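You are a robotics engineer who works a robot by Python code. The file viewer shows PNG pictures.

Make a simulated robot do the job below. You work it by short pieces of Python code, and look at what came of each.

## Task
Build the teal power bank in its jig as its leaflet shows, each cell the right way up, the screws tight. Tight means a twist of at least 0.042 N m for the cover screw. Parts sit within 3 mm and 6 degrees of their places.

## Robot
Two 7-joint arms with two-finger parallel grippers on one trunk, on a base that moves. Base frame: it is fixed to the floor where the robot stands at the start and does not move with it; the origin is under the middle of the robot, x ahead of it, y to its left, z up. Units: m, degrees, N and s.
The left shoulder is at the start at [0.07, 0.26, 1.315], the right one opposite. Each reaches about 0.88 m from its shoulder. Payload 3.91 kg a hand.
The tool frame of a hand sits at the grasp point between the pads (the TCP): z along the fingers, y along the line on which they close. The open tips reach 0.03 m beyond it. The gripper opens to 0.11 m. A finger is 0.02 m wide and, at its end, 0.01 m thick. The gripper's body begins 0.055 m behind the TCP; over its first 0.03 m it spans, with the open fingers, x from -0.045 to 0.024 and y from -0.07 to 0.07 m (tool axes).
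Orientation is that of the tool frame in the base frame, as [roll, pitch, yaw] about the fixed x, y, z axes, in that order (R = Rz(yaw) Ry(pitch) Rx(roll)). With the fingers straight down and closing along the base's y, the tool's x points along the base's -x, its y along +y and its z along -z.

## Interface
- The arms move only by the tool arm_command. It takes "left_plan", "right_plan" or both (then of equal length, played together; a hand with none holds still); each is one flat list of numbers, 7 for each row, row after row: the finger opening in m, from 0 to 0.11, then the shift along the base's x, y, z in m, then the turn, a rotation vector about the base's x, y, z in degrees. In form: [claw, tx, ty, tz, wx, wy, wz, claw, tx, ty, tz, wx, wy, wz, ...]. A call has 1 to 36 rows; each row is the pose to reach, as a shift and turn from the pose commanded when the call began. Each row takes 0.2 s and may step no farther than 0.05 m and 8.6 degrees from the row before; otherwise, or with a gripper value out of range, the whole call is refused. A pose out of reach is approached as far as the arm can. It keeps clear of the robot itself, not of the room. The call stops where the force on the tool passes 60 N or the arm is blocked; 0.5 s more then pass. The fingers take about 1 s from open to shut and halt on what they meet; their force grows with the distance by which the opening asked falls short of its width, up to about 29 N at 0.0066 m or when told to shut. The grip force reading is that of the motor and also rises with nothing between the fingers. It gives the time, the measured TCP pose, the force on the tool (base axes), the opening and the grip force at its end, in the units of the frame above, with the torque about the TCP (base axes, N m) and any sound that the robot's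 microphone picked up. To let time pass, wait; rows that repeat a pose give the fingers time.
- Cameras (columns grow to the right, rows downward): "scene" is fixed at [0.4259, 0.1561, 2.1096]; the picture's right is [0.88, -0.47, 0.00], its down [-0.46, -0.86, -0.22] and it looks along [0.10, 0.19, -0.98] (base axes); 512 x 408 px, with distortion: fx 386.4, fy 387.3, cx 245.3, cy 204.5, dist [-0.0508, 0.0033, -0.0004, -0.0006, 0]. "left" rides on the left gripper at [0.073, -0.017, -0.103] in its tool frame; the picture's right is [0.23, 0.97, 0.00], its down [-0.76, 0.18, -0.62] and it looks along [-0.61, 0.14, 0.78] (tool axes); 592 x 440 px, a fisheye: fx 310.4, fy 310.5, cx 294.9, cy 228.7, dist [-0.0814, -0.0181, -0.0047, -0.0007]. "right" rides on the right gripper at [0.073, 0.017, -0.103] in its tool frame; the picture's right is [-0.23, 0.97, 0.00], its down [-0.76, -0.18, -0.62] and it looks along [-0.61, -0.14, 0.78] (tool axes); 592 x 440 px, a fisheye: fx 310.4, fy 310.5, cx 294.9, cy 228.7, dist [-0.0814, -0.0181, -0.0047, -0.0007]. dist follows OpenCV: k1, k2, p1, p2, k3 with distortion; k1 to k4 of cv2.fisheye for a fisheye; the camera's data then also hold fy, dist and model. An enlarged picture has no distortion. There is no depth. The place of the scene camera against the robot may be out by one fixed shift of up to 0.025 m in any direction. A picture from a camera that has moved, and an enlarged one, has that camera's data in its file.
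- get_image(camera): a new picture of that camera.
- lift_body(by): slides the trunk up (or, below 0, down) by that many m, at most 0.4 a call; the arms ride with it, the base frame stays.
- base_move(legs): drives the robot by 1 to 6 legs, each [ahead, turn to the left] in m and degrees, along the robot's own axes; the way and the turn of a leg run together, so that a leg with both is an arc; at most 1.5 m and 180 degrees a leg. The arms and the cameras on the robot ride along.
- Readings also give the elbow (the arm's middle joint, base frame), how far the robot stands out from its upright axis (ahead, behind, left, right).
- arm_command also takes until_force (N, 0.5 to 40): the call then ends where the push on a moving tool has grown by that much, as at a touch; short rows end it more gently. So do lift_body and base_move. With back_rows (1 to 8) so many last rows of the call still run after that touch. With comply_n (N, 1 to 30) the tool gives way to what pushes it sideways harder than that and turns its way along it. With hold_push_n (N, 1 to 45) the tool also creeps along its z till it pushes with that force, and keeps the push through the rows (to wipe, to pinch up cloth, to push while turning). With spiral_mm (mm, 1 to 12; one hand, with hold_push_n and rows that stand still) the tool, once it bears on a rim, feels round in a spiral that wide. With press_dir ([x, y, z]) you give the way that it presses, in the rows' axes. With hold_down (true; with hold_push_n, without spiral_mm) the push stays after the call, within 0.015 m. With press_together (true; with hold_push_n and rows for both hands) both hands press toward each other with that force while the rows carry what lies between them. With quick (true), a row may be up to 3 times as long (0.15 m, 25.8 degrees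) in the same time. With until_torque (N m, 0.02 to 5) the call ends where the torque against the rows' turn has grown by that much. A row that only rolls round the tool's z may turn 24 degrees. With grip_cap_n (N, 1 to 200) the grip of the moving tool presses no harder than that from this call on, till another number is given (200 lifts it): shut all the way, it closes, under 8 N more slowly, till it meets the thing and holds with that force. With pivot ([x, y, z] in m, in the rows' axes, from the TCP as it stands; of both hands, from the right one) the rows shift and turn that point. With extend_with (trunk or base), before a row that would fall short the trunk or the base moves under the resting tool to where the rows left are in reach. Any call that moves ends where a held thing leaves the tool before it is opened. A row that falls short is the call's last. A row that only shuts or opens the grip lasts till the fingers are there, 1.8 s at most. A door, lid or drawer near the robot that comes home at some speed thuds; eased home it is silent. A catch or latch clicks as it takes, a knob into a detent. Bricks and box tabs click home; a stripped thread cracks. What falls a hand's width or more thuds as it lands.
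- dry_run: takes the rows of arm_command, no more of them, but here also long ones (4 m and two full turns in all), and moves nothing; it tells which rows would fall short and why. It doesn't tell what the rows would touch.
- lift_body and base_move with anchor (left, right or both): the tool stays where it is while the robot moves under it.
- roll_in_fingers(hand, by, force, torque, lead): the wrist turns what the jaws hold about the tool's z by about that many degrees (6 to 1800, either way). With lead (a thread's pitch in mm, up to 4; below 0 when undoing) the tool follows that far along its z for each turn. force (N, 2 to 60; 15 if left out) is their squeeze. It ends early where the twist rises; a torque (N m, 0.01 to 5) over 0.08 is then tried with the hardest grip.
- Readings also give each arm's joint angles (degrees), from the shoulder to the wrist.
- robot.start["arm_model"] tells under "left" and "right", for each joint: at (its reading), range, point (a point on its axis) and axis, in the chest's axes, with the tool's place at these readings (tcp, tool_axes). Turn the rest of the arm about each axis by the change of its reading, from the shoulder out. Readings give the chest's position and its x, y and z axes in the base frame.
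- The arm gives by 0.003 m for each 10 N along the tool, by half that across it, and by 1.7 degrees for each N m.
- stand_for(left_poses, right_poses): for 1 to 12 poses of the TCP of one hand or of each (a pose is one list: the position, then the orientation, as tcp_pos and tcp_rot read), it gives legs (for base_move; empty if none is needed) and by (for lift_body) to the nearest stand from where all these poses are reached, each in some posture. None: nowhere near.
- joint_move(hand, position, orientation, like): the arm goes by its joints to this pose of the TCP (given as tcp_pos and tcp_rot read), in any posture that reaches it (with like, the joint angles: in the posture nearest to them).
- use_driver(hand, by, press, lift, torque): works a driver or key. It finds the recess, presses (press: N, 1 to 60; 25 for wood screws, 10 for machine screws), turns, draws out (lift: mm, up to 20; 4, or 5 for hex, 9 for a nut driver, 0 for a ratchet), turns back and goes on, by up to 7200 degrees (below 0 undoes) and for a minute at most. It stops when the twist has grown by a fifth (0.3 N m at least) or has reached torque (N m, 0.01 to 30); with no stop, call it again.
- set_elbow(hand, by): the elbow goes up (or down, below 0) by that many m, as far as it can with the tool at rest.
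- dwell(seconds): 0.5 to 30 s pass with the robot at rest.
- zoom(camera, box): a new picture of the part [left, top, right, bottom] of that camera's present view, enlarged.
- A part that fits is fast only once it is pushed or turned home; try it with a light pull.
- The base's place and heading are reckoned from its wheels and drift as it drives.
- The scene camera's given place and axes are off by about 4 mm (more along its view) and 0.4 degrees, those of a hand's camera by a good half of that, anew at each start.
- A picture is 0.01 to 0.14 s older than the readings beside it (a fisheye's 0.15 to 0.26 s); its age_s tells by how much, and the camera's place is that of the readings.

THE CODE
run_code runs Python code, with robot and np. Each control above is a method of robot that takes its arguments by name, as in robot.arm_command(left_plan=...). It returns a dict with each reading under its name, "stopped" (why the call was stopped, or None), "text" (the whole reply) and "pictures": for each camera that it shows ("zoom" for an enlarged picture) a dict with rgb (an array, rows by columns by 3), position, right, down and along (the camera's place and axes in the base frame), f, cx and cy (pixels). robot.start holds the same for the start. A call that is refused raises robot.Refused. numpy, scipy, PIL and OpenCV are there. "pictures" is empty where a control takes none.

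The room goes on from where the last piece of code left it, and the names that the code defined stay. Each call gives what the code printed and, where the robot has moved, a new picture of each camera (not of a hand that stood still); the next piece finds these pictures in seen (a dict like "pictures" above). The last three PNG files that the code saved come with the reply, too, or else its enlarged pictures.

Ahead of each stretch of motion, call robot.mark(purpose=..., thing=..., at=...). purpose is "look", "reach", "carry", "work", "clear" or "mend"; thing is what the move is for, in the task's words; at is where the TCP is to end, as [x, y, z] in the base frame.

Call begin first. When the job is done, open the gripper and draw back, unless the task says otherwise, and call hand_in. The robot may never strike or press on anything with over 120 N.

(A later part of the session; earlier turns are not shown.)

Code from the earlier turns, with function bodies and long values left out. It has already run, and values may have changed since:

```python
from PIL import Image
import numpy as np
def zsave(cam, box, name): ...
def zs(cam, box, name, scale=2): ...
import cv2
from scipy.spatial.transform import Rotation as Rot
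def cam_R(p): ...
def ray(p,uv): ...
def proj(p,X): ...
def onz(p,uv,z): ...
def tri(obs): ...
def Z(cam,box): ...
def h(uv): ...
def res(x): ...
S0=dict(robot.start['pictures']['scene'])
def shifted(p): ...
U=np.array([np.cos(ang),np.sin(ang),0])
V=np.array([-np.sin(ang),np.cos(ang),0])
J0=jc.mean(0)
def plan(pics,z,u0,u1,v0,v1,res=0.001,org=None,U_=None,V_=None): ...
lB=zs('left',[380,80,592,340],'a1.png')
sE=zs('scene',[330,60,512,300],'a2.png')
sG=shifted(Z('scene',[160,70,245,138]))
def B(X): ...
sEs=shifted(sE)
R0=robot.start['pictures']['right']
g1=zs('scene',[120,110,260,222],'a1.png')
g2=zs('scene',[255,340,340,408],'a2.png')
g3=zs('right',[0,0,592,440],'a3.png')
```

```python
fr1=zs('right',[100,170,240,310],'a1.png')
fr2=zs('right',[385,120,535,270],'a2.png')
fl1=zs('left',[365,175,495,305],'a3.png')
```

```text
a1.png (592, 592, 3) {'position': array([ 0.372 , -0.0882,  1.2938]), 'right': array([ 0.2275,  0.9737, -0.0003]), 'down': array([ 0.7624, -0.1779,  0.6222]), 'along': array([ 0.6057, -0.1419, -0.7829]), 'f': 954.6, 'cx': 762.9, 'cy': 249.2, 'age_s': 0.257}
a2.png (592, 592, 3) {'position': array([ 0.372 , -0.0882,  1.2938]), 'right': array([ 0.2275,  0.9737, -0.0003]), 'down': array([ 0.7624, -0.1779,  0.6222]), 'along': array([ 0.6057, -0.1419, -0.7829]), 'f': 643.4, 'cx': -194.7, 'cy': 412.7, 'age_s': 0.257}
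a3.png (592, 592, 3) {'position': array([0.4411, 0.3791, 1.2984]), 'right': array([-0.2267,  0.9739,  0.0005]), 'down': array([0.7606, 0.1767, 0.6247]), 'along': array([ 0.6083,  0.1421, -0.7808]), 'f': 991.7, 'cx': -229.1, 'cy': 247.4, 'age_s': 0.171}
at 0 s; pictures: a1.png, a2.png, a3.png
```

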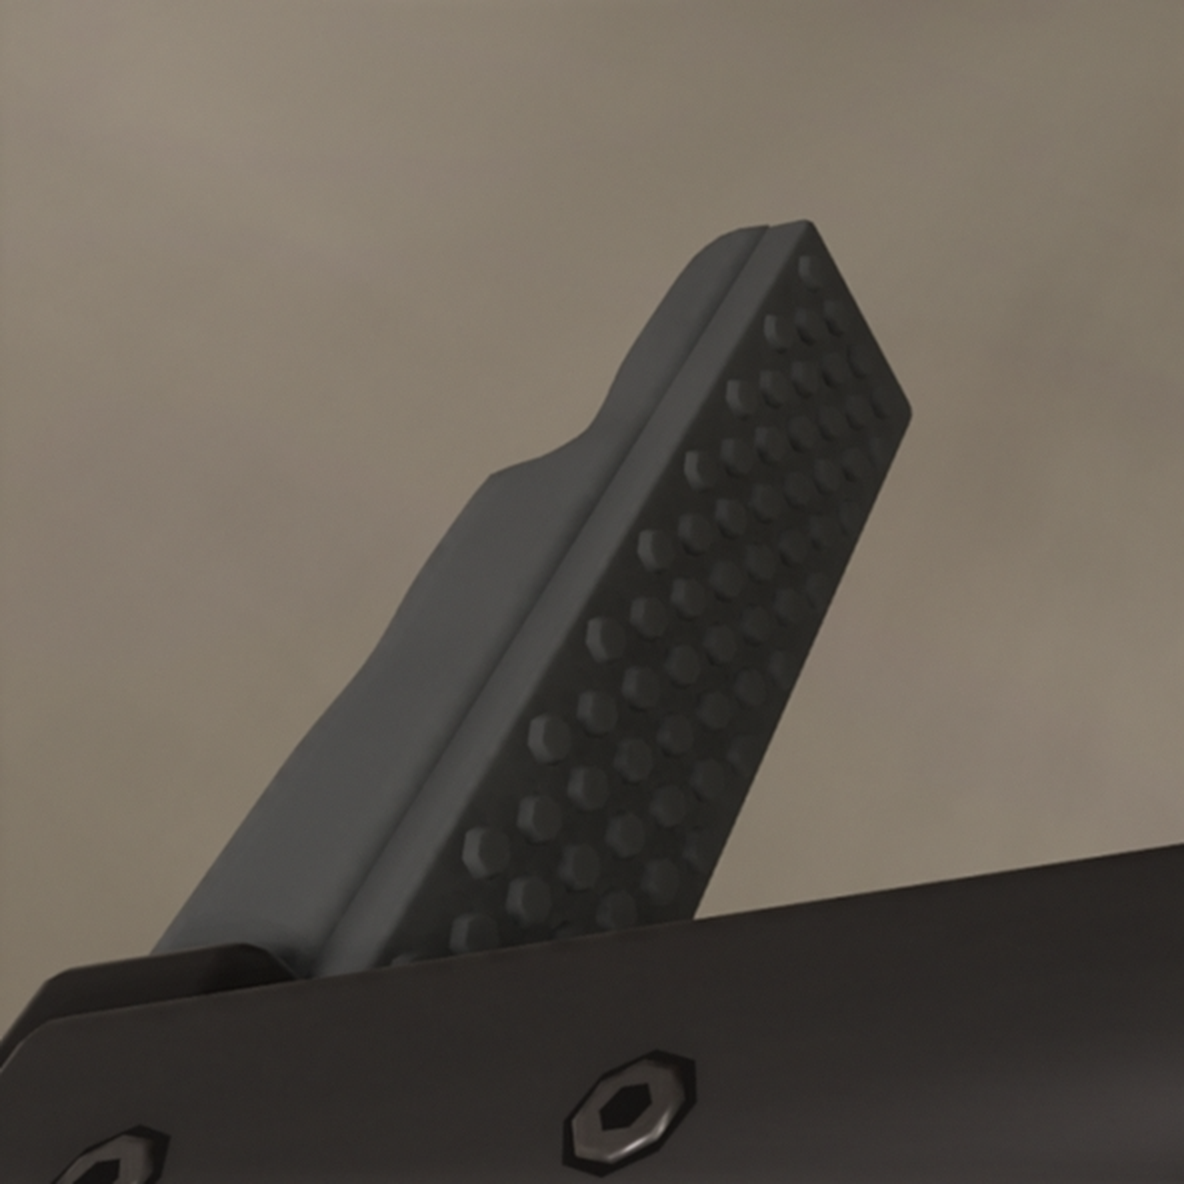

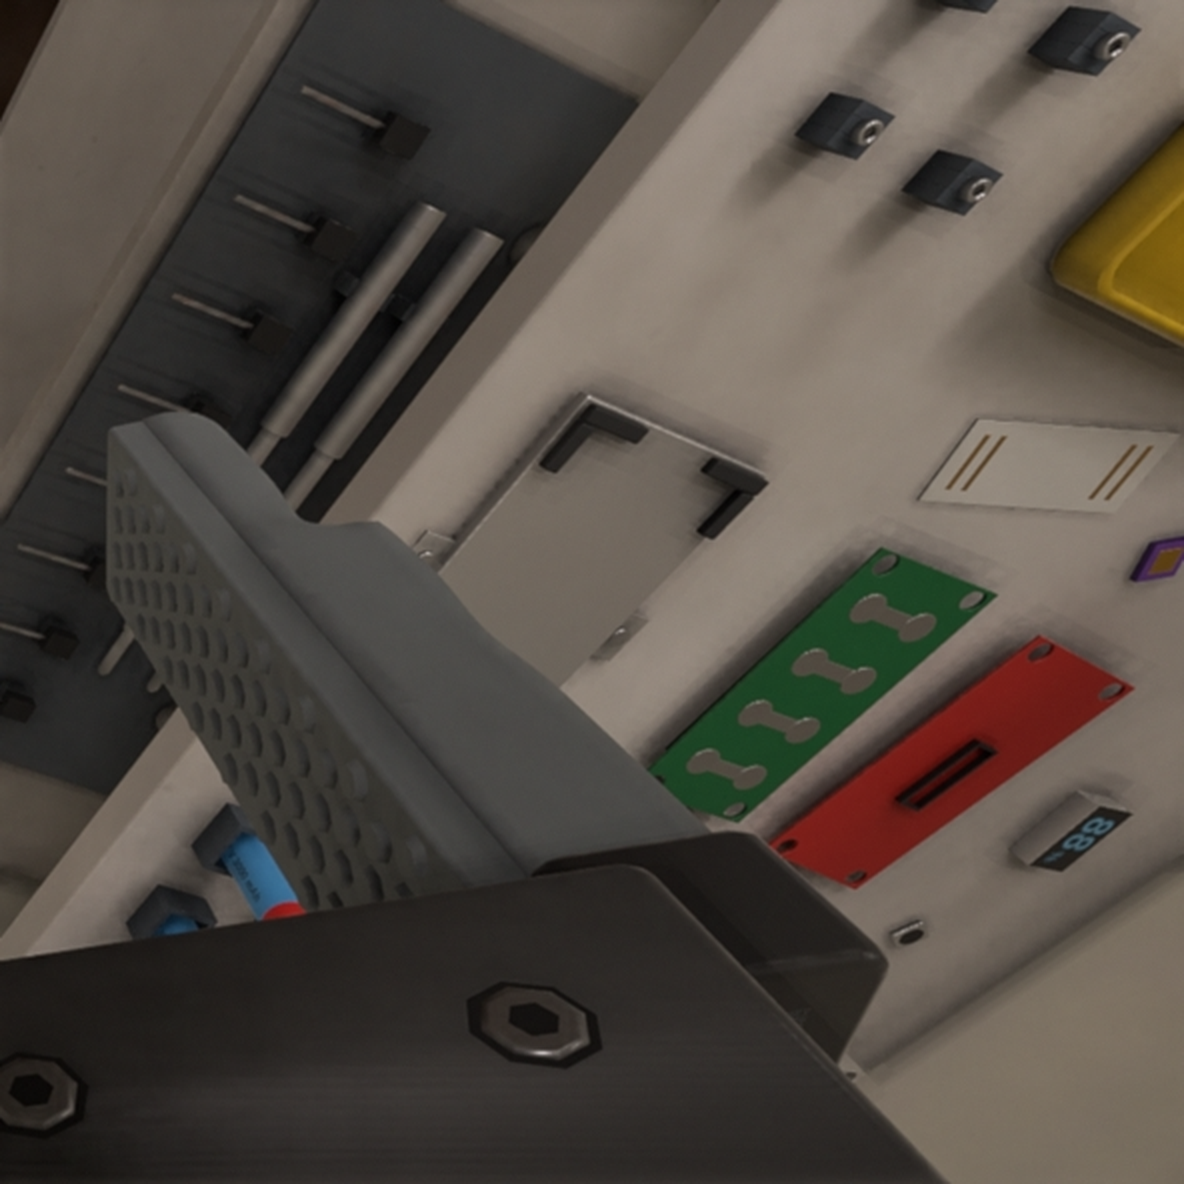

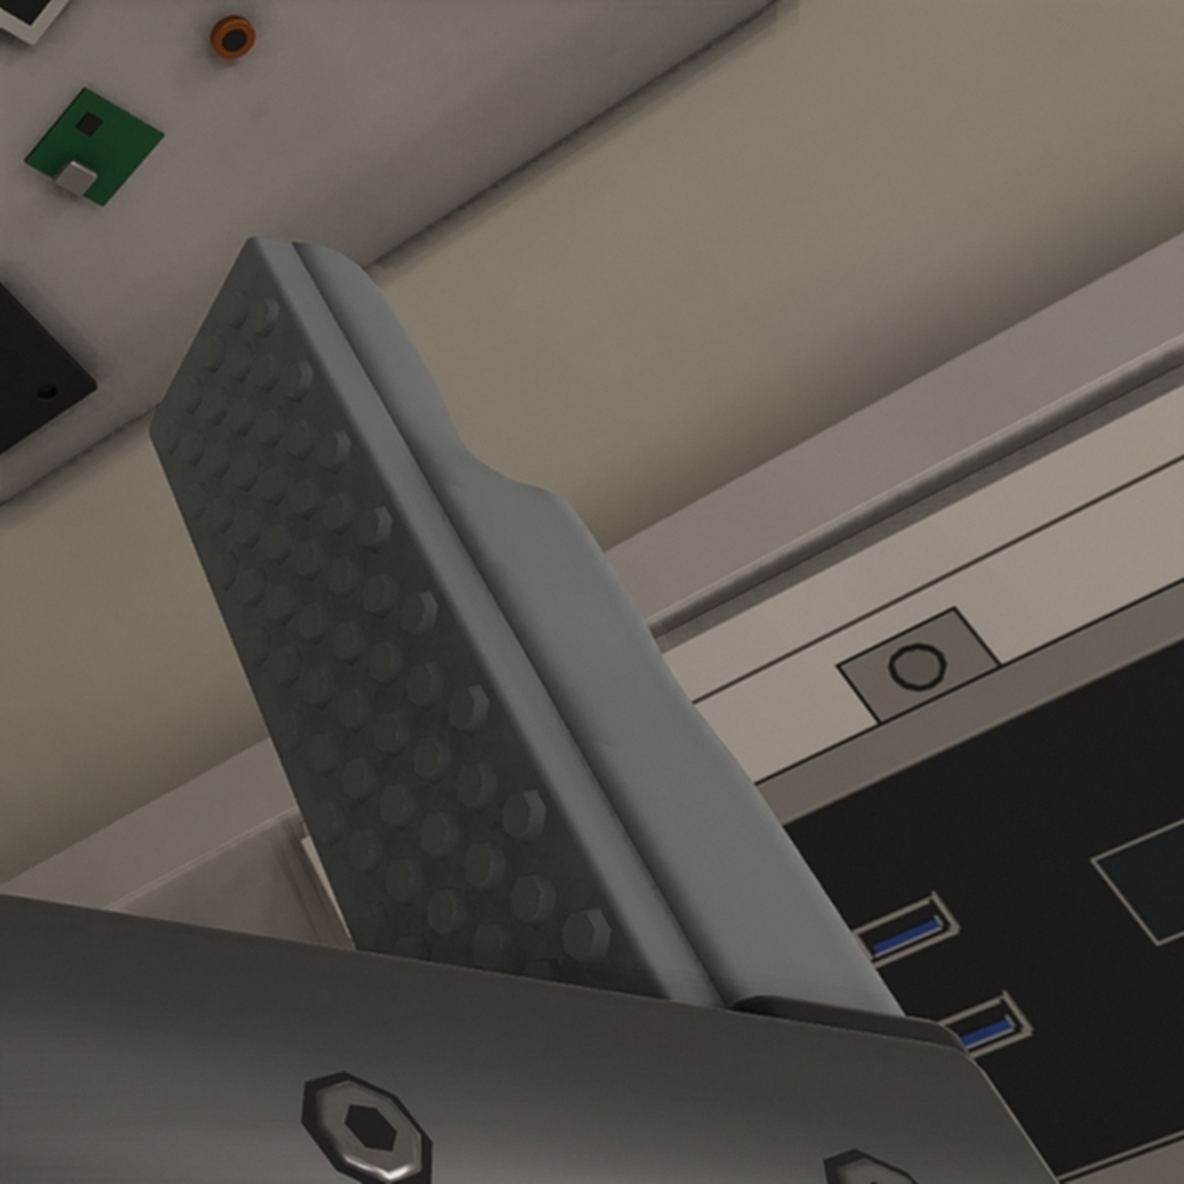

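```python
def rpy(r): return Rot.from_euler('xyz',r,degrees=True).as_matrix()
def pose(r,hand): return np.array(r[hand+'_tcp_pos'],float), rpy(r[hand+'_tcp_rot'])
st=robot.start
print(type(st['left_tcp_pos']), st['left_tcp_rot'], st['chest position'])
def on_tool_plane(p,uv,P,R,axis,val):
    d=ray(p,uv)@R; o=(np.array(p['position'])-P)@R
    t=(val-o[axis])/d[:,axis]; return o+d*t[:,None]
P,R=pose(st,'right')
print('cam',(fr1['position']-P)@R)
print(on_tool_plane(fr1,h([[811,219],[913,412],[385,965],[695,918]]),P,R,1,-0.055))
print(on_tool_plane(fr2,h([[107,428],[107,595],[430,895],[305,912]]),P,R,1,0.055))
P,R=pose(st,'left')
print('cam',(fl1['position']-P)@R)
print(on_tool_plane(fl1,h([[250,236],[149,432],[665,997],[357,948]]),P,R,1,0.055))
P,R=pose(st,'right')
print('body',on_tool_plane(g3,h([[328,740],[882,675],[225,925],[1065,925],[520,895],[600,940]]),P,R,0,0.022))
```

```text
<class 'list'> [-180.0, 0.1, 180.0] [-0.0004, 0.0003, 1.3142]
cam [ 0.0726  0.0155 -0.1041]
[[ 0.0128 -0.055   0.024 ]
 [-0.0058 -0.055   0.0238]
 [ 0.0125 -0.055  -0.0462]
 [-0.0057 -0.055  -0.0289]]
[[ 0.0097  0.055   0.0298]
 [-0.0106  0.055   0.0295]
 [ 0.0056  0.055  -0.0407]
 [-0.0107  0.055  -0.025 ]]
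cam [ 0.0729 -0.0194 -0.1033]
[[ 0.0049  0.055   0.0343]
 [-0.015   0.055   0.034 ]
 [ 0.0052  0.055  -0.0405]
 [-0.0149  0.055  -0.0217]]
body [[ 0.022  -0.059  -0.0755]
 [ 0.022   0.0544 -0.076 ]
 [ 0.022  -0.053  -0.1028]
 [ 0.022   0.05   -0.1032]
 [ 0.022  -0.0062 -0.1004]
 [ 0.022   0.0046 -0.1041]]
at 0 s; pictures: none, as the robot has not moved
```

```python
AM=robot.start['arm_model']
def rodr(a,t):
    K=np.array([[0,-a[2],a[1]],[a[2],0,-a[0]],[-a[1],a[0],0]]); return np.eye(3)+np.sin(t)*K+(1-np.cos(t))*K@K
class Arm:
    def __init__(s,m):
        s.q0=np.array(m['at'],float); s.rng=np.array(m['range'],float); s.pt=np.array(m['point'],float)
        s.ax=np.array(m['axis'],float); s.ax/=np.linalg.norm(s.ax,axis=1,keepdims=True)
        s.tcp=np.array(m['tcp'],float); u,_,vt=np.linalg.svd(np.array(m['tool_axes'],float).T); s.R=u@vt
    def fk(s,q):
        R=np.eye(3); t=np.zeros(3); pts=[];axs=[]
        for i in range(7):
            p=R@s.pt[i]+t; a=R@s.ax[i]; pts.append(p); axs.append(a)
            Ri=rodr(a,np.radians(q[i]-s.q0[i])); R=Ri@R; t=Ri@(t-p)+p
        return R@s.tcp+t,R@s.R,np.array(pts),np.array(axs)
    def ik(s,P,R,q,it=60,null=None):
        q=np.array(q,float)
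        for k in range(it):
            p,r,pts,axs=s.fk(q)
            e=np.r_[P-p,0.2*Rot.from_matrix(R@r.T).as_rotvec()]
            if np.linalg.norm(e)<2e-5 and null is None: break
            J=np.vstack([np.cross(axs,p-pts).T,0.2*axs.T])
            act=np.ones(7)
            for _ in range(3):
                Jw=J*act
                dq=Jw.T@np.linalg.solve(Jw@Jw.T+1e-5*np.eye(6),e)
                hit=((q<=s.rng[:,0]+1e-6)&(dq<0))|((q>=s.rng[:,1]-1e-6)&(dq>0))
                if not hit.any(): break
                act[hit]=0
            if null is not None and k<it-8:
                n=np.linalg.svd(J)[2][-1]; dq=dq+n*(n@null(q))
            m=np.abs(dq).max()
            if m>0.3: dq*=0.3/m
            q=np.clip(q+np.degrees(dq),s.rng[:,0],s.rng[:,1])
        p,r,_,_=s.fk(q)
        return q,np.linalg.norm(np.r_[P-p,0.2*Rot.from_matrix(R@r.T).as_rotvec()])
    def margin(s,q): return float(np.minimum(q-s.rng[:,0],s.rng[:,1]-q).min())
ARM={k:Arm(AM[k]) for k in ('left','right')}
def Rz(d): return Rot.from_euler('z',d,degrees=True).as_matrix()
def toolR(camdir,tilt=0.):
    """bench axes. camdir: heading (deg from U) of the tool's x when upright. tilt>0: body leans away from the camera side (camera on top)"""
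    x=np.array([np.cos(np.radians(camdir)),np.sin(np.radians(camdir)),0]); z=np.array([0,0,-1.]); y=np.cross(z,x)
    t=np.radians(tilt); z2=np.cos(t)*z+np.sin(t)*x; x2=np.cross(y,z2)
    return np.array([x2,y,z2]).T
ZT=0.858
def spheres(pts,axs,p,r):
    S=[]
    for t in np.linspace(0,1,7): S.append((*(pts[1]+(pts[3]-pts[1])*t),0.06))
    for t in np.linspace(0.2,1,5): S.append((*(pts[3]+(pts[4]-pts[3])*t),0.043))
    for i in (4,5):
        for t in (-0.025,0.025): S.append((*(pts[i]+axs[i]*t),0.043))
    S.append((*(p-r[:,2]*0.135),0.04))
    for y in (-0.042,0,0.042): S.append((*(p+r@[0,y,-0.08]),0.03))
    S.append((*(p+r@[0.08,0,-0.112]),0.03))
    return np.array(S)
def boxd(X,lo,hi):
    d=np.maximum(np.array(lo)-X,X-np.array(hi)); return np.linalg.norm(np.maximum(d,0),axis=1)+np.minimum(d.max(1),0)
def room(S):
    X=S[:,:3]; r=S[:,3]
    leaf=np.where(X[:,2]>1.11,(0.225+(X[:,2]-1.11)*0.35-X[:,1])*0.94,1.)
    d={'wall':0.425-X[:,0],'back':0.385-X[:,1],'bench':boxd(X,[-2,-0.075,0],[0.43,0.39,ZT+0.03]),'shelf':boxd(X,[-2,0.222,1.09],[0.43,0.39,1.12]),'leaf':leaf}
    return {k:float((v-r).min()) for k,v in d.items()}
def chest(stand):
    u,v,hd,z=stand; return np.array([u,v,z]),Rz(hd)
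def solve_all(hand,stand,P,R,n=14,seed=0):
    A=ARM[hand]; c,Rc=chest(stand); rs=np.random.RandomState(seed); out=[]
    for k in range(n):
        q0=A.rng[:,0]+(A.rng[:,1]-A.rng[:,0])*(0.15+0.7*rs.rand(7))
        q,e=A.ik(Rc.T@(np.array(P)-c),Rc.T@R,q0,40)
        if e<1e-3:
            p,r,pts,axs=A.fk(q); pts=pts@Rc.T+c; axs=axs@Rc.T
            d=room(spheres(pts,axs,Rc@p+c,Rc@r)); k=min(d,key=d.get)
            out.append((q,A.margin(q),d[k],k,pts[3]))
    return out
def tipP(t,R): return np.array(t)-0.03*R[:,2]
import time
tasks={
 'base':('right',[0.30,0.127,0.86],toolR(-90)),
 'jigR':('right',[0,0,0.865],toolR(180)),
 'cell':('right',[0.29,0.03,0.90],toolR(-90)),
 'shell':('right',[0.15,0.13,0.91],toolR(180)),
 'green':('left',[0,0.13,0.862],toolR(180)),
 'jigL':('left',[0,0,0.865],toolR(180)),
 'holder':('left',[0.17,0.29,0.87],toolR(0,55)),
 'holderJ':('left',[-0.02,0,0.875],toolR(0,55)),
 'red':('left',[0,0.215,0.868],toolR(0,45)),
 'disp':('left',[0.007,0.30,0.868],toolR(90,45)),
 'dispc':('left',[0.007,0.30,0.868],toolR(-90,-40)),
 'cover':('left',[-0.166,0.27,0.868],toolR(90,45)),
 'blue':('left',[-0.345,0.115,0.865],toolR(180)),
 'screw':('left',[-0.2,-0.03,0.87],toolR(-90)),
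}
def report(stand,tasks,n=14):
    for k,(hand,t,R) in tasks.items():
        o=solve_all(hand,stand,tipP(t,R),R,n)
        if not o: print(k,'none'); continue
        b=max(o,key=lambda a:min(a[1]/400,a[2]))
        print('%-8s n=%d'%(k,len(o)),b[0].round(0),'mrg %.0f clr %.3f %s'%b[1:4],b[4].round(2))
t0=time.time()
for stand in [(-0.2,-0.38,60,1.25),(-0.15,-0.38,70,1.25)]:
    print(stand); report(stand,tasks)
print(time.time()-t0)
```

```text
(-0.2, -0.38, 60, 1.25)
base     n=9 [ 63.  -1.   1.  28. -62. -91.  33.] mrg 22 clr 0.039 shelf [ 0.23 -0.14  1.11]
jigR     n=6 [ 109.  -16. -137.  101.  -36.    9.  -97.] mrg 7 clr 0.057 bench [ 0.13 -0.09  1.34]
cell     n=2 [  98.   20. -121.   79.  -64.   13.  120.] mrg 20 clr 0.034 wall [ 0.33 -0.19  1.29]
shell    n=5 [  91.   -4. -105.   51.  -78.   10. -154.] mrg 6 clr 0.027 shelf [ 0.2  -0.1   1.25]
green    n=2 [  93.    7. -117.   84.  -64.    6.  108.] mrg 20 clr 0.042 shelf [-0.21  0.15  1.26]
jigL     n=2 [  98.   -3. -121.  104.  -57.    1.  134.] mrg 20 clr 0.057 bench [-0.16  0.11  1.29]
holder   n=13 [ 54.  -9.  24.  29. -45. -50. 149.] mrg 14 clr 0.015 bench [-0.19  0.07  1.05]
holderJ  n=10 [  35.   41.  -70.  127.  -26.  -38. -120.] mrg 17 clr 0.020 bench [-0.49  0.08  1.01]
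red      n=12 [  33.  -23.   22.   90.   49. -106.   61.] mrg 0 clr 0.008 shelf [-0.16 -0.07  0.97]
disp     n=13 [  46.   12.  -60.   81.    6.  -90. -105.] mrg 25 clr 0.028 bench [-0.3   0.08  1.  ]
dispc    n=11 [ 46.   9. -44.  77. -36. -91. 101.] mrg 24 clr 0.007 bench [-0.28  0.08  1.  ]
cover    n=12 [  33.   36.  -58.  112.   16.  -95. -112.] mrg 20 clr 0.028 bench [-0.47  0.07  0.99]
blue     n=7 [ 107.   54. -141.  130.  -55.  -14.   97.] mrg 6 clr 0.029 shelf [-0.53  0.16  1.3 ]
screw    n=3 [  98.   14. -128.  142.  -60.  -23. -120.] mrg 2 clr 0.052 leaf [-0.26  0.17  1.28]
(-0.15, -0.38, 70, 1.25)
base     n=9 [  92.   19. -120.   64.  -64.   14.  118.] mrg 20 clr 0.031 wall [ 0.33 -0.09  1.25]
jigR     n=5 [  93.   -2. -114.  106.  -66.   -3.  -94.] mrg 18 clr 0.057 bench [ 0.21 -0.04  1.26]
cell     n=2 [ 101.   32. -122.   98.  -63.    6.  135.] mrg 21 clr -0.034 wall [ 0.4  -0.15  1.3 ]
shell    n=3 [  89.   10.  -97.   73.  -83.    1. -137.] mrg 1 clr 0.031 shelf [ 0.28 -0.06  1.24]
green    n=2 [  94.   -1. -119.   81.  -62.    8.  103.] mrg 22 clr 0.044 shelf [-0.21  0.12  1.26]
jigL     n=2 [  95.   -6. -116.  103.  -63.   -1.  127.] mrg 17 clr 0.057 bench [-0.18  0.1   1.27]
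holder   n=13 [ 63. -12.  27.   7. -35. -45. 132.] mrg 5 clr 0.015 bench [-0.19  0.08  1.1 ]
holderJ  n=8 [  41.   39.  -75.  125.  -29.  -31. -120.] mrg 19 clr 0.020 bench [-0.5   0.05  1.02]
red      n=12 [  35.  -23.   14.   81.   63. -108.   49.] mrg 0 clr 0.010 shelf [-0.16 -0.06  0.98]
disp     n=13 [  47.    7.  -62.   78.    7.  -86. -111.] mrg 29 clr 0.028 bench [-0.29  0.05  1.  ]
dispc    n=11 [ 49.   4. -50.  73. -40. -86. 103.] mrg 27 clr 0.007 bench [-0.27  0.06  1.02]
cover    n=12 [  87.   20. -120.  104.  -74.  -53.   19.] mrg 10 clr 0.028 bench [-0.35  0.15  1.22]
blue     n=7 [ 105.   49. -136.  124.  -55.  -10.   88.] mrg 11 clr 0.035 shelf [-0.54  0.11  1.3 ]
screw    n=3 [  84.   20. -107.  141.  -82.  -18. -130.] mrg 2 clr 0.041 leaf [-0.34  0.15  1.2 ]
2.6716196537017822
at 0 s; pictures: none, as the robot has not moved
```

```python
r=robot.dry_run(right_plan=[0.08,0.1,0.1,-0.1,0,0,0]); print(r)
r=robot.dry_run(left_plan=[0.08,0.0,-0.1,-0.25,0,0,0]); print(r)
r=robot.dry_run(left_plan=[0.08,0.2,-0.2,-0.25,0,0,0]); print(r)
print([m for m in dir(robot) if not m.startswith('_')])
```

```text
{'stopped': None, 'text': 'every row is in reach', 'every row is in reach': '', 'pictures': {}}
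{'stopped': None, 'text': 'left hand would fall short: row 1 (row 1: joint 1, 2 at its end (1 is at the shoulder); short by 0.067 m and 0.0 degrees; another posture of the arm reaches the last pose; with extend_with the robot looks for a place from which the rows are in reach)', 'left hand would fall short': 'row 1 (row 1: joint 1, 2 at its end (1 is at the shoulder); short by 0.067 m and 0.0 degrees; another posture of the arm reaches the last pose; with extend_with the robot looks for a place from which the rows are in reach)', 'pictures': {}}
{'stopped': None, 'text': 'left hand would fall short: row 1 (row 1: joint 1, 2 at its end (1 is at the shoulder); short by 0.244 m and 0.0 degrees; another posture of the arm reaches the last pose; with extend_with the robot looks for a place from which the rows are in reach)', 'left hand would fall short': 'row 1 (row 1: joint 1, 2 at its end (1 is at the shoulder); short by 0.244 m and 0.0 degrees; another posture of the arm reaches the last pose; with extend_with the robot looks for a place from which the rows are in reach)', 'pictures': {}}
['Refused', 'start']
at 0 s; pictures: scene
```

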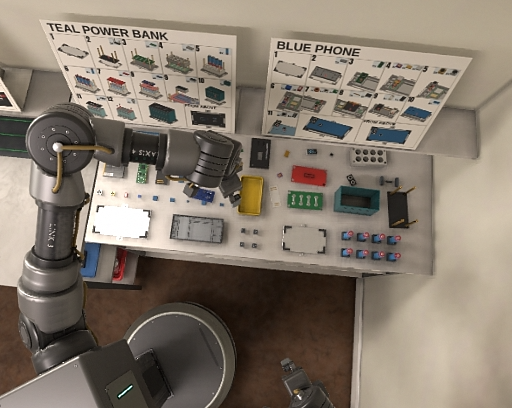

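```python
def trace(hand,stand,P,R,q,step=0.07,maxn=150):
    A=ARM[hand]; c,Rc=chest(stand); Pc=Rc.T@(np.array(P)-c); Rr=Rc.T@R
    res=[]
    for sgn in (1,-1):
        qq=np.array(q,float); prev=None; L=[]
        for k in range(maxn):
            p,r,pts,axs=A.fk(qq); J=np.vstack([np.cross(axs,p-pts).T,0.2*axs.T]); n=np.linalg.svd(J)[2][-1]
            if prev is None: n=n*np.sign(n[2])*sgn
            elif n@prev<0: n=-n
            prev=n; q2=qq+np.degrees(step*n)
            if A.margin(q2)<0: break
            q2,e=A.ik(Pc,Rr,q2,8)
            if e>1e-3: break
            qq=q2; L.append(qq)
        res.append(L)
    Q=res[1][::-1]+[np.array(q,float)]+res[0]
    out=[]
    for qq in Q:
        p,r,pts,axs=A.fk(qq); pts=pts@Rc.T+c; axs=axs@Rc.T
        d=room(spheres(pts,axs,Rc@p+c,Rc@r)); k=min(d,key=d.get); out.append((qq,A.margin(qq),d[k],k,pts[3]))
    return out
def manifolds(hand,stand,P,R,n=20):
    o=solve_all(hand,stand,P,R,n); M=[]
    for s in o:
        if any(min(np.abs(m[0]-s[0]).max() for m in mm)<8 for mm in M): continue
        M.append(trace(hand,stand,P,R,s[0]))
    return M
def show(hand,stand,t,R,nn=6):
    for mm in manifolds(hand,stand,tipP(t,R),R):
        print('  branch',len(mm))
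        for i in sorted(set(np.linspace(0,len(mm)-1,nn).astype(int))):
            b=mm[i]; print('    ',b[0].round(0),'mrg %.0f clr %.3f %s'%b[1:4],b[4].round(2))
stand=(-0.2,-0.38,60,1.25)
for k in ('holder','red','green','base','jigR'):
    print(k); show(tasks[k][0],stand,tasks[k][1],tasks[k][2])
```

```text
holder
  branch 47
     [  81.    4. -146.   41.   21.   20.  -65.] mrg 1 clr -0.033 shelf [-0.22  0.14  1.17]
     [  78.    9. -124.   43.    3.   22.  -86.] mrg 23 clr -0.032 shelf [-0.23  0.14  1.15]
     [  73.   10. -102.   42.  -16.   21. -106.] mrg 33 clr -0.030 shelf [-0.24  0.14  1.13]
     [  68.    9.  -79.   37.  -33.   16. -127.] mrg 32 clr -0.027 shelf [-0.24  0.13  1.11]
     [  65.    5.  -57.   28.  -45.    8. -148.] mrg 24 clr -0.022 shelf [-0.22  0.12  1.1 ]
     [  63.    1.  -30.   18.  -52.   -7. -171.] mrg 1 clr -0.014 shelf [-0.21  0.11  1.1 ]
  branch 30
     [ 59.  -2.  -3.  19. -52. -27. 170.] mrg 2 clr 0.010 shelf [-0.21  0.1   1.08]
     [ 57.  -4.  10.  23. -50. -38. 161.] mrg 11 clr 0.015 bench [-0.2   0.09  1.07]
     [ 54.  -9.  24.  29. -45. -50. 149.] mrg 14 clr 0.015 bench [-0.19  0.07  1.05]
     [ 53. -14.  36.  35. -37. -60. 135.] mrg 9 clr 0.015 bench [-0.17  0.04  1.04]
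     [ 53. -19.  46.  40. -25. -66. 119.] mrg 4 clr 0.015 bench [-0.15  0.02  1.05]
     [ 55. -23.  52.  43. -10. -70. 103.] mrg 0 clr 0.015 bench [-0.13  0.01  1.06]
  branch 26
     [ 69. -23.  82.  34.  39. -58.  44.] mrg 0 clr -0.018 shelf [-0.12  0.05  1.13]
     [ 73. -20.  94.  29.  45. -50.  33.] mrg 3 clr -0.033 shelf [-0.13  0.06  1.14]
     [ 75. -16. 106.  24.  49. -40.  23.] mrg 7 clr -0.037 shelf [-0.14  0.08  1.15]
     [ 76. -13. 119.  20.  51. -29.  14.] mrg 10 clr -0.034 shelf [-0.16  0.09  1.15]
     [ 76. -10. 133.  17.  53. -19.   5.] mrg 13 clr -0.035 shelf [-0.18  0.1   1.14]
     [ 76.  -7. 147.  17.  52.  -8.  -5.] mrg 0 clr -0.036 shelf [-0.18  0.11  1.14]
red
  branch 49
     [  96.   28. -144.   93.    7.   -1.  -85.] mrg 3 clr -0.033 shelf [-0.36  0.19  1.26]
     [  85.   36. -120.   93.  -13.   -2.  -97.] mrg 27 clr -0.032 shelf [-0.4   0.19  1.21]
     [  69.   39.  -91.   92.  -32.   -5. -108.] mrg 52 clr -0.033 shelf [-0.43  0.17  1.14]
     [  55.   37.  -65.   90.  -48.  -11. -118.] mrg 36 clr -0.026 shelf [-0.43  0.15  1.08]
     [  42.   28.  -36.   87.  -66.  -21. -129.] mrg 18 clr -0.032 shelf [-0.41  0.11  1.01]
     [  36.   15.   -9.   83.  -84.  -36. -139.] mrg 0 clr -0.018 shelf [-0.35  0.06  0.97]
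  branch 12
     [  35.  -14.    7.   83.   83. -113.   41.] mrg 1 clr 0.012 shelf [-0.2  -0.03  0.97]
     [  34.  -16.   10.   84.   77. -111.   45.] mrg 4 clr 0.011 shelf [-0.19 -0.04  0.97]
     [  34.  -18.   13.   86.   71. -109.   48.] mrg 5 clr 0.010 shelf [-0.18 -0.05  0.97]
     [  34.  -19.   16.   87.   65. -108.   52.] mrg 4 clr 0.010 shelf [-0.18 -0.05  0.97]
     [  33.  -21.   18.   88.   58. -107.   56.] mrg 2 clr 0.009 shelf [-0.17 -0.06  0.97]
     [  33.  -23.   22.   90.   49. -106.   61.] mrg 0 clr 0.008 shelf [-0.16 -0.07  0.97]
  branch 10
     [ 88. -23. 123.  83.  83. -35. -39.] mrg 0 clr -0.047 shelf [-0.11  0.06  1.22]
     [ 89. -22. 125.  83.  82. -34. -40.] mrg 1 clr -0.047 shelf [-0.11  0.06  1.23]
     [ 91. -20. 131.  84.  78. -31. -42.] mrg 3 clr -0.047 shelf [-0.12  0.07  1.24]
     [ 93. -18. 136.  85.  75. -28. -44.] mrg 5 clr -0.046 shelf [-0.12  0.08  1.25]
     [ 95. -16. 142.  86.  71. -25. -46.] mrg 5 clr -0.046 shelf [-0.13  0.09  1.26]
     [ 97. -13. 147.  87.  67. -22. -48.] mrg 0 clr -0.045 shelf [-0.14  0.1   1.27]
green
  branch 23
     [ 107.   -5. -147.   89.  -32.   18.  124.] mrg 0 clr 0.035 shelf [-0.17  0.1   1.33]
     [ 103.   -0. -138.   87.  -43.   15.  119.] mrg 9 clr 0.037 shelf [-0.18  0.12  1.31]
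     [  99.    3. -129.   86.  -53.   12.  114.] mrg 18 clr 0.039 shelf [-0.2   0.14  1.29]
     [  93.    7. -117.   84.  -64.    6.  108.] mrg 20 clr 0.042 shelf [-0.21  0.15  1.26]
     [  88.    8. -107.   81.  -73.    0.  103.] mrg 11 clr 0.036 shelf [-0.22  0.15  1.23]
     [ 81.   9. -94.  79. -83.  -7.  99.] mrg 1 clr 0.025 shelf [-0.23  0.15  1.19]
base
  branch 17
     [  80.  -11. -145.    6.  -67.   50.   93.] mrg 2 clr 0.028 shelf [ 0.16 -0.09  1.16]
     [  83.   -9. -139.   12.  -67.   43.   93.] mrg 8 clr 0.028 shelf [ 0.18 -0.09  1.18]
     [  85.   -6. -135.   20.  -66.   38.   97.] mrg 12 clr 0.028 shelf [ 0.19 -0.1   1.2 ]
     [  87.   -4. -136.   28.  -61.   38.  103.] mrg 11 clr 0.028 shelf [ 0.21 -0.1   1.21]
     [  90.   -2. -140.   34.  -56.   39.  110.] mrg 7 clr 0.029 shelf [ 0.22 -0.11  1.22]
     [  92.   -2. -147.   41.  -47.   41.  119.] mrg 0 clr 0.031 shelf [ 0.22 -0.11  1.24]
  branch 73
     [ 75. -14.  22.   4.  66. -63. -86.] mrg 2 clr 0.028 shelf [ 0.18 -0.09  1.18]
     [ 61. -11. -10.  30.  60. -94. -75.] mrg 12 clr 0.029 shelf [ 0.16 -0.12  1.1 ]
     [  53.   -6.  -11.   49.   24. -103.  -42.] mrg 12 clr 0.036 shelf [ 0.18 -0.15  1.05]
     [  52.   -6.    2.   50.  -21. -103.   -5.] mrg 12 clr 0.050 shelf [ 0.19 -0.16  1.04]
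     [ 61.  -2.   4.  32. -58. -95.  29.] mrg 20 clr 0.041 shelf [ 0.22 -0.14  1.09]
     [ 76.  -1. -26.   3. -66. -62.  41.] mrg 1 clr 0.030 wall [ 0.23 -0.12  1.19]
jigR
  branch 24
     [ 114.  -22. -146.  102.  -23.   11.  -92.] mrg 1 clr 0.057 bench [ 0.09 -0.09  1.36]
     [ 109.  -16. -138.  101.  -35.    9.  -96.] mrg 7 clr 0.057 bench [ 0.12 -0.09  1.35]
     [ 103.  -11. -128.  100.  -48.    6. -101.] mrg 12 clr 0.057 bench [ 0.16 -0.09  1.31]
     [  97.   -7. -120.   99.  -59.    3. -105.] mrg 16 clr 0.057 bench [ 0.18 -0.09  1.28]
     [  90.   -4. -109.   97.  -72.   -3. -110.] mrg 12 clr 0.057 bench [ 0.2  -0.1   1.24]
     [  82.   -2.  -97.   94.  -84.   -9. -113.] mrg 0 clr 0.057 bench [ 0.21 -0.1   1.19]
at 0 s; pictures: none, as the robot has not moved
```

```python
sH=shifted(zs('scene',[215,110,300,178],'a1.png'))
lC=zs('left',[420,110,580,270],'a2.png')
lD=zs('left',[320,20,420,120],'a3.png')
```

```text
a1.png (410, 512, 3) {'position': array([0.4259, 0.1561, 2.1096]), 'right': array([ 0.8845, -0.4666,  0.    ]), 'down': array([-0.4551, -0.8628, -0.2202]), 'along': array([ 0.1027,  0.1947, -0.9755]), 'f': 2318.2, 'cx': 182.3, 'cy': 567.9, 'age_s': 0.068}
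a2.png (592, 592, 3) {'position': array([0.4411, 0.3791, 1.2984]), 'right': array([-0.2267,  0.9739,  0.0005]), 'down': array([0.7606, 0.1767, 0.6247]), 'along': array([ 0.6083,  0.1421, -0.7808]), 'f': 246.9, 'cx': 62.3, 'cy': 529.4, 'age_s': 0.171}
a3.png (592, 592, 3) {'position': array([0.4411, 0.3791, 1.2984]), 'right': array([-0.2267,  0.9739,  0.0005]), 'down': array([0.7606, 0.1767, 0.6247]), 'along': array([ 0.6083,  0.1421, -0.7808]), 'f': 1005.5, 'cx': -36.4, 'cy': 964.3, 'age_s': 0.171}
at 0 s; pictures: a1.png, a2.png, a3.png
```

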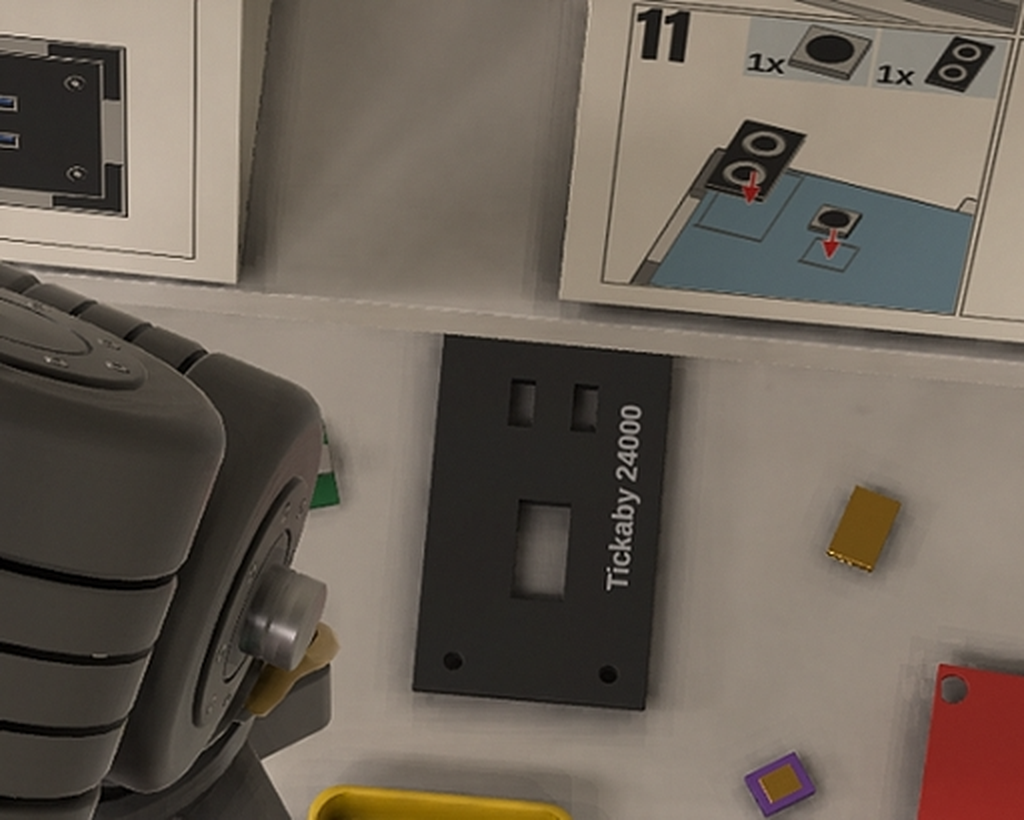

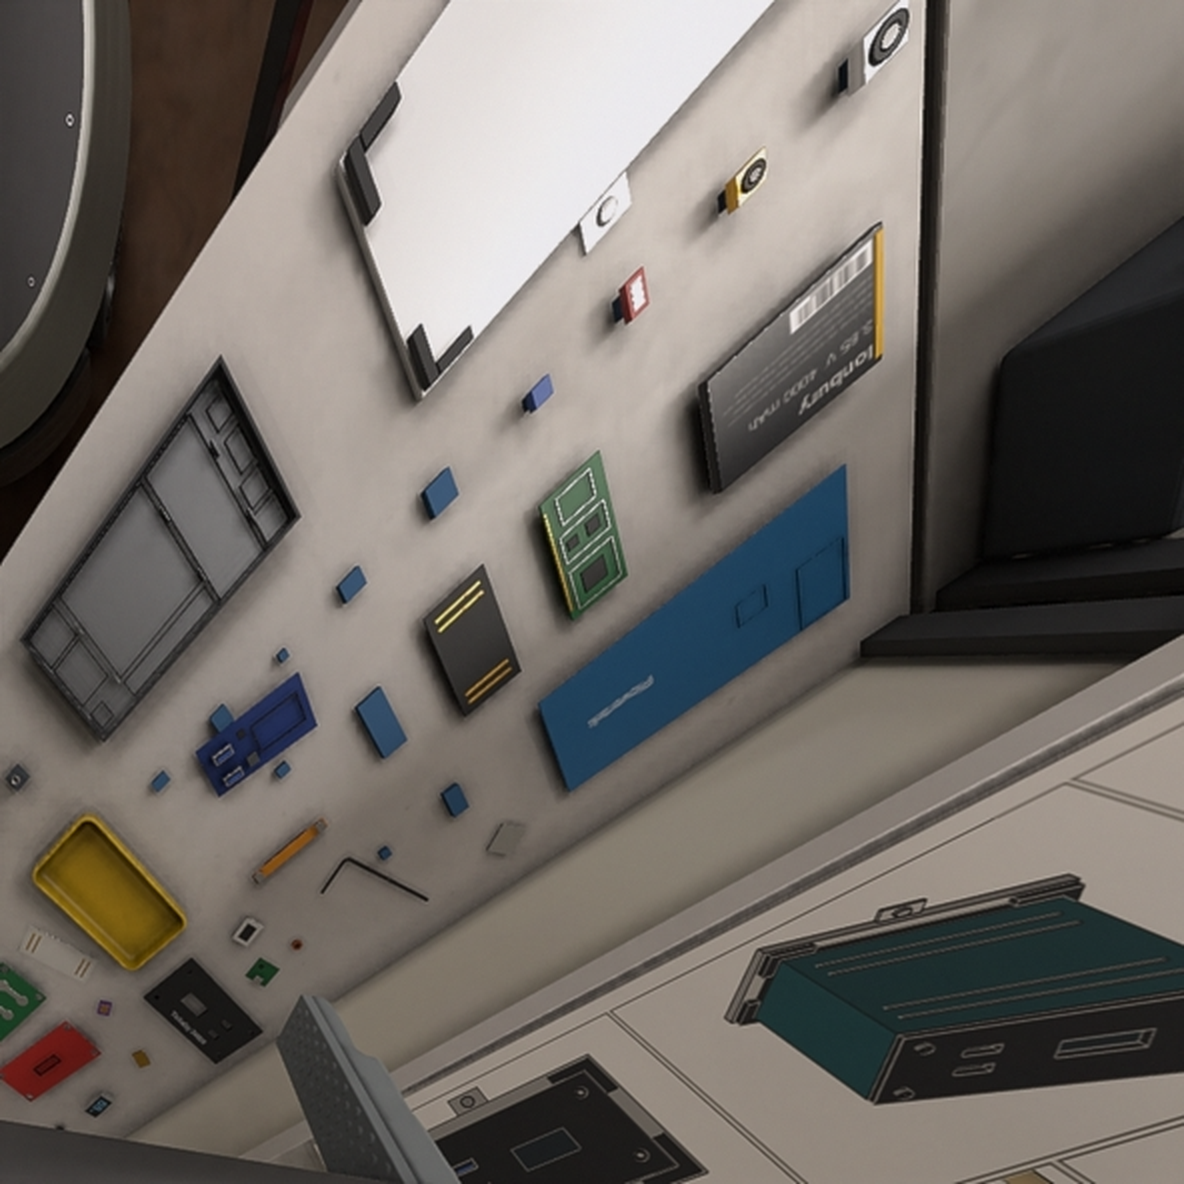

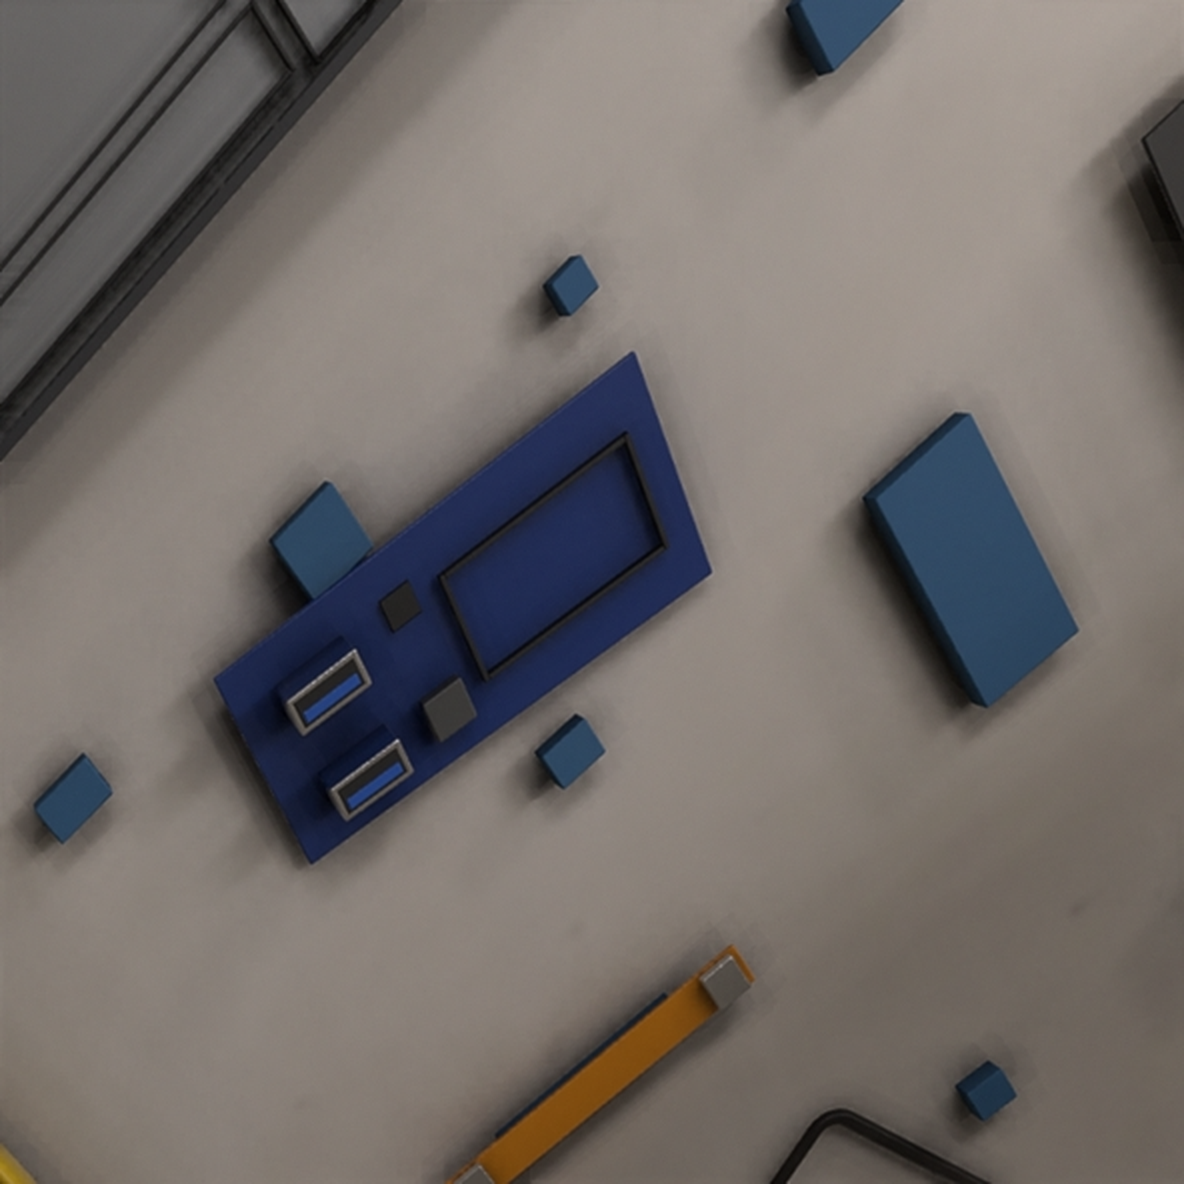

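```python
def vz_line(p,uv):
    o=B(p['position']); d=ray(p,uv); dv=d@V; dz=d[:,2]
    return o[1],o[2],float(np.mean(dv/dz)),dv/dz
def meet(a,b):
    # v = v0 + s (z-z0)
    z=(b[0]-a[0]+a[2]*a[1]-b[2]*b[1])/(a[2]-b[2]); return a[0]+a[2]*(z-a[1]),z
lo_s=vz_line(sH,h([[444,336],[672,355]])); up_s=vz_line(sH,h([[250,293],[560,317]]))
lo_l=vz_line(fl1,h([[605,550],[1184,232]])); up_l=vz_line(fl1,h([[650,623],[1184,335]]))
print(lo_s,lo_l); print('lower',meet(lo_s,lo_l),'upper',meet(up_s,up_l))
rB=zs('right',[520,40,592,125],'a1.png')
sI=shifted(zs('scene',[165,170,250,238],'a2.png'))
```

```text
(np.float64(-0.18009669730520167), np.float64(2.096132577753086), -0.4144764641132449, array([-0.4143, -0.4147])) (np.float64(0.02025561675544638), np.float64(1.2984), -1.0980840546810207, array([-1.0975, -1.0987]))
lower (np.float64(0.22953992800860368), np.float64(1.1078095708238367)) upper (np.float64(0.23105671518349463), np.float64(1.1195826747493811))
a1.png (592, 592, 3) {'position': array([ 0.372 , -0.0882,  1.2938]), 'right': array([ 0.2275,  0.9737, -0.0003]), 'down': array([ 0.7624, -0.1779,  0.6222]), 'along': array([ 0.6057, -0.1419, -0.7829]), 'f': 357.0, 'cx': -173.8, 'cy': 765.5, 'age_s': 0.257}
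a2.png (410, 512, 3) {'position': array([0.4259, 0.1561, 2.1096]), 'right': array([ 0.8845, -0.4666,  0.    ]), 'down': array([-0.4551, -0.8628, -0.2202]), 'along': array([ 0.1027,  0.1947, -0.9755]), 'f': 2320.6, 'cx': 483.5, 'cy': 207.8, 'age_s': 0.068}
at 0 s; pictures: a1.png, a2.png
```

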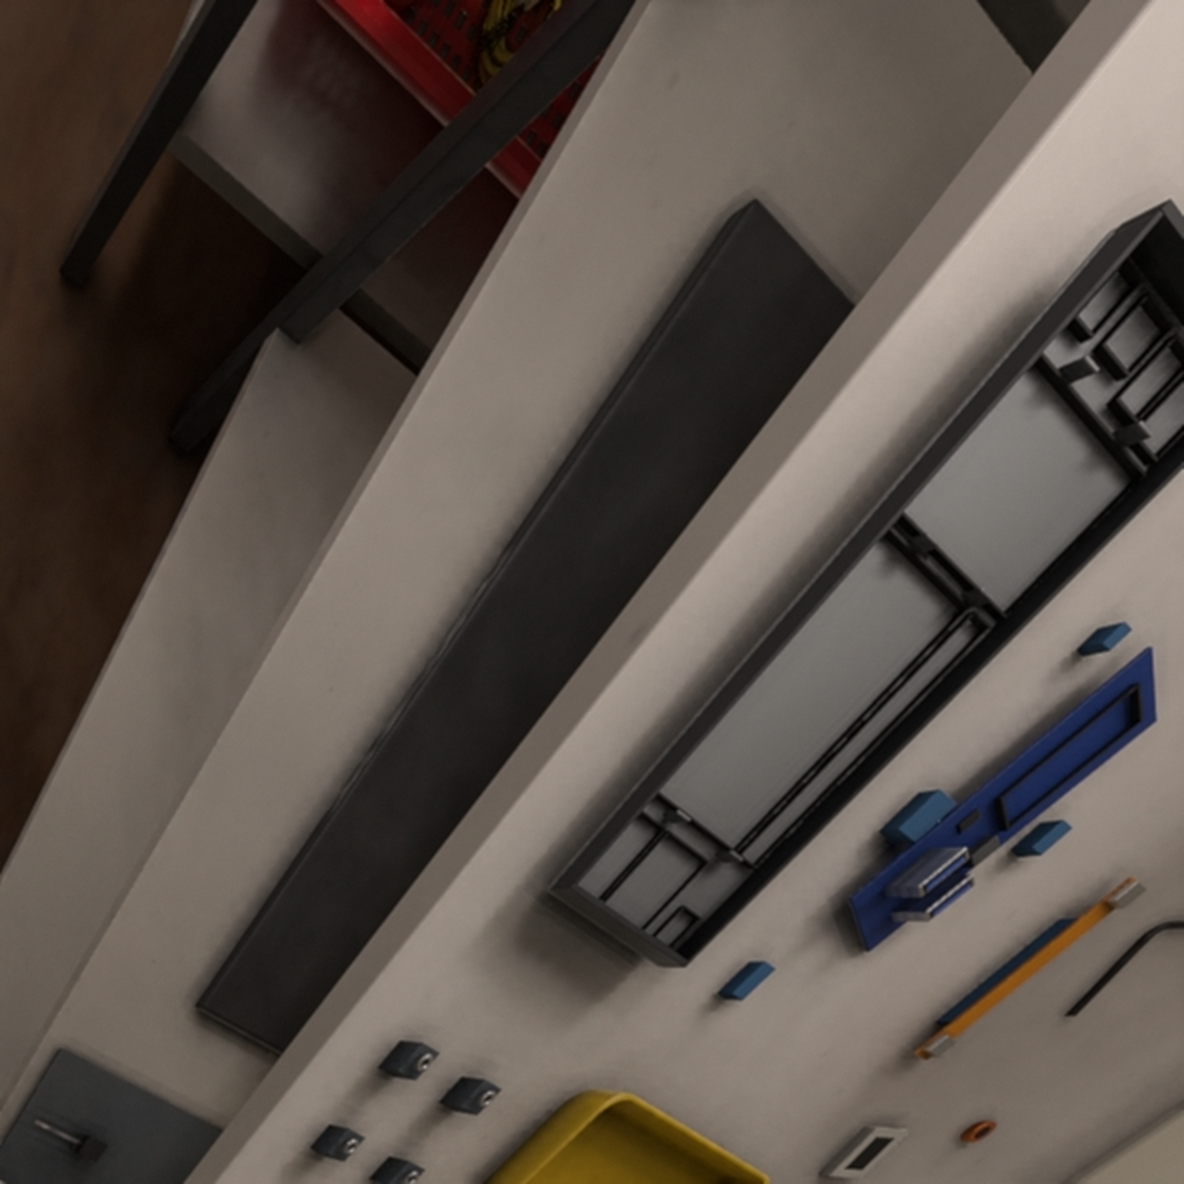

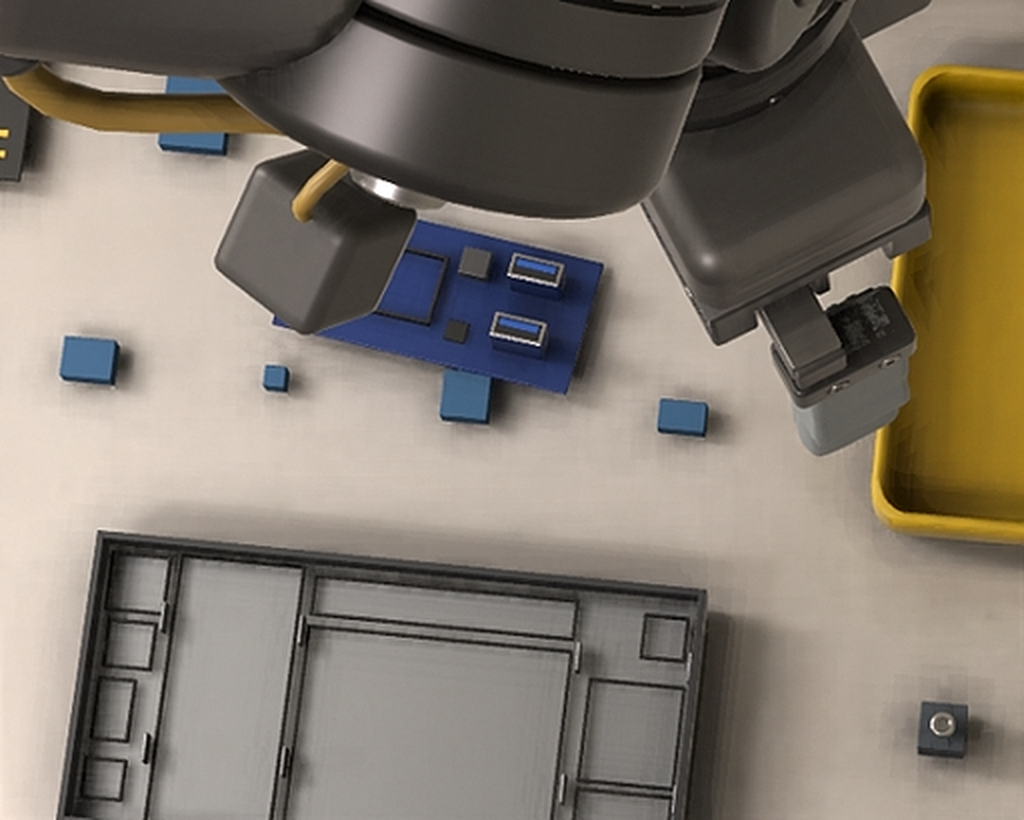

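```python
def world_fk(r,hand):
    A=ARM[hand]; p,R,pts,axs=A.fk(r[hand+'_joint angles']); c=np.array(r['chest position']); Rc=np.array(r['chest axes']).T
    return Rc@p+c,Rc@R,pts@Rc.T+c,axs@Rc.T
def circ(c,a,r,n=40):
    a=a/np.linalg.norm(a); e1=np.cross(a,[0.3,0.5,0.81]); e1/=np.linalg.norm(e1); e2=np.cross(a,e1)
    t=np.linspace(0,2*np.pi,n); return c+r*(np.cos(t)[:,None]*e1+np.sin(t)[:,None]*e2)
def draw(im,p,X,col=(0,255,0),s=2,closed=False,th=1):
    uv=(proj(p,X)+0.5)*s-0.5
    cv2.polylines(im,[np.round(uv*16).astype(np.int32)],closed,col,th,cv2.LINE_AA,4)
def big(p,s=2): return cv2.resize(p['rgb'],None,fx=s,fy=s,interpolation=cv2.INTER_CUBIC)
def box_edges(lo,hi):
    E=[]
    for ax in range(3):
        o=[i for i in range(3) if i!=ax]
        for a in (lo[o[0]],hi[o[0]]):
            for b in (lo[o[1]],hi[o[1]]):
                e=np.zeros((2,3)); e[:,ax]=[lo[ax],hi[ax]]; e[:,o[0]]=a; e[:,o[1]]=b; E.append(e)
    return E
for hand,g,nm in (('left',g1,'a1.png'),('right',g2,'a2.png')):
    gs=shifted(g); im=big(gs); p,R,pts,axs=world_fk(st,hand)
    for t in (-0.04,0.04): draw(im,gs,circ(pts[4]+axs[4]*t,axs[4],0.038))
    for t in (-0.036,0.036): draw(im,gs,circ(pts[5]+axs[5]*t,axs[5],0.035),(255,0,0))
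    for e in box_edges([-0.024,-0.058,-0.105],[0.024,0.058,-0.055]): draw(im,gs,p+e@R.T,(0,200,255))
    for e in box_edges([-0.045,-0.03,-0.105],[-0.024,0.03,-0.07]): draw(im,gs,p+e@R.T,(255,200,0))
    Image.fromarray(im).save(nm)
```

```text
at 0 s; pictures: a1.png, a2.png
```

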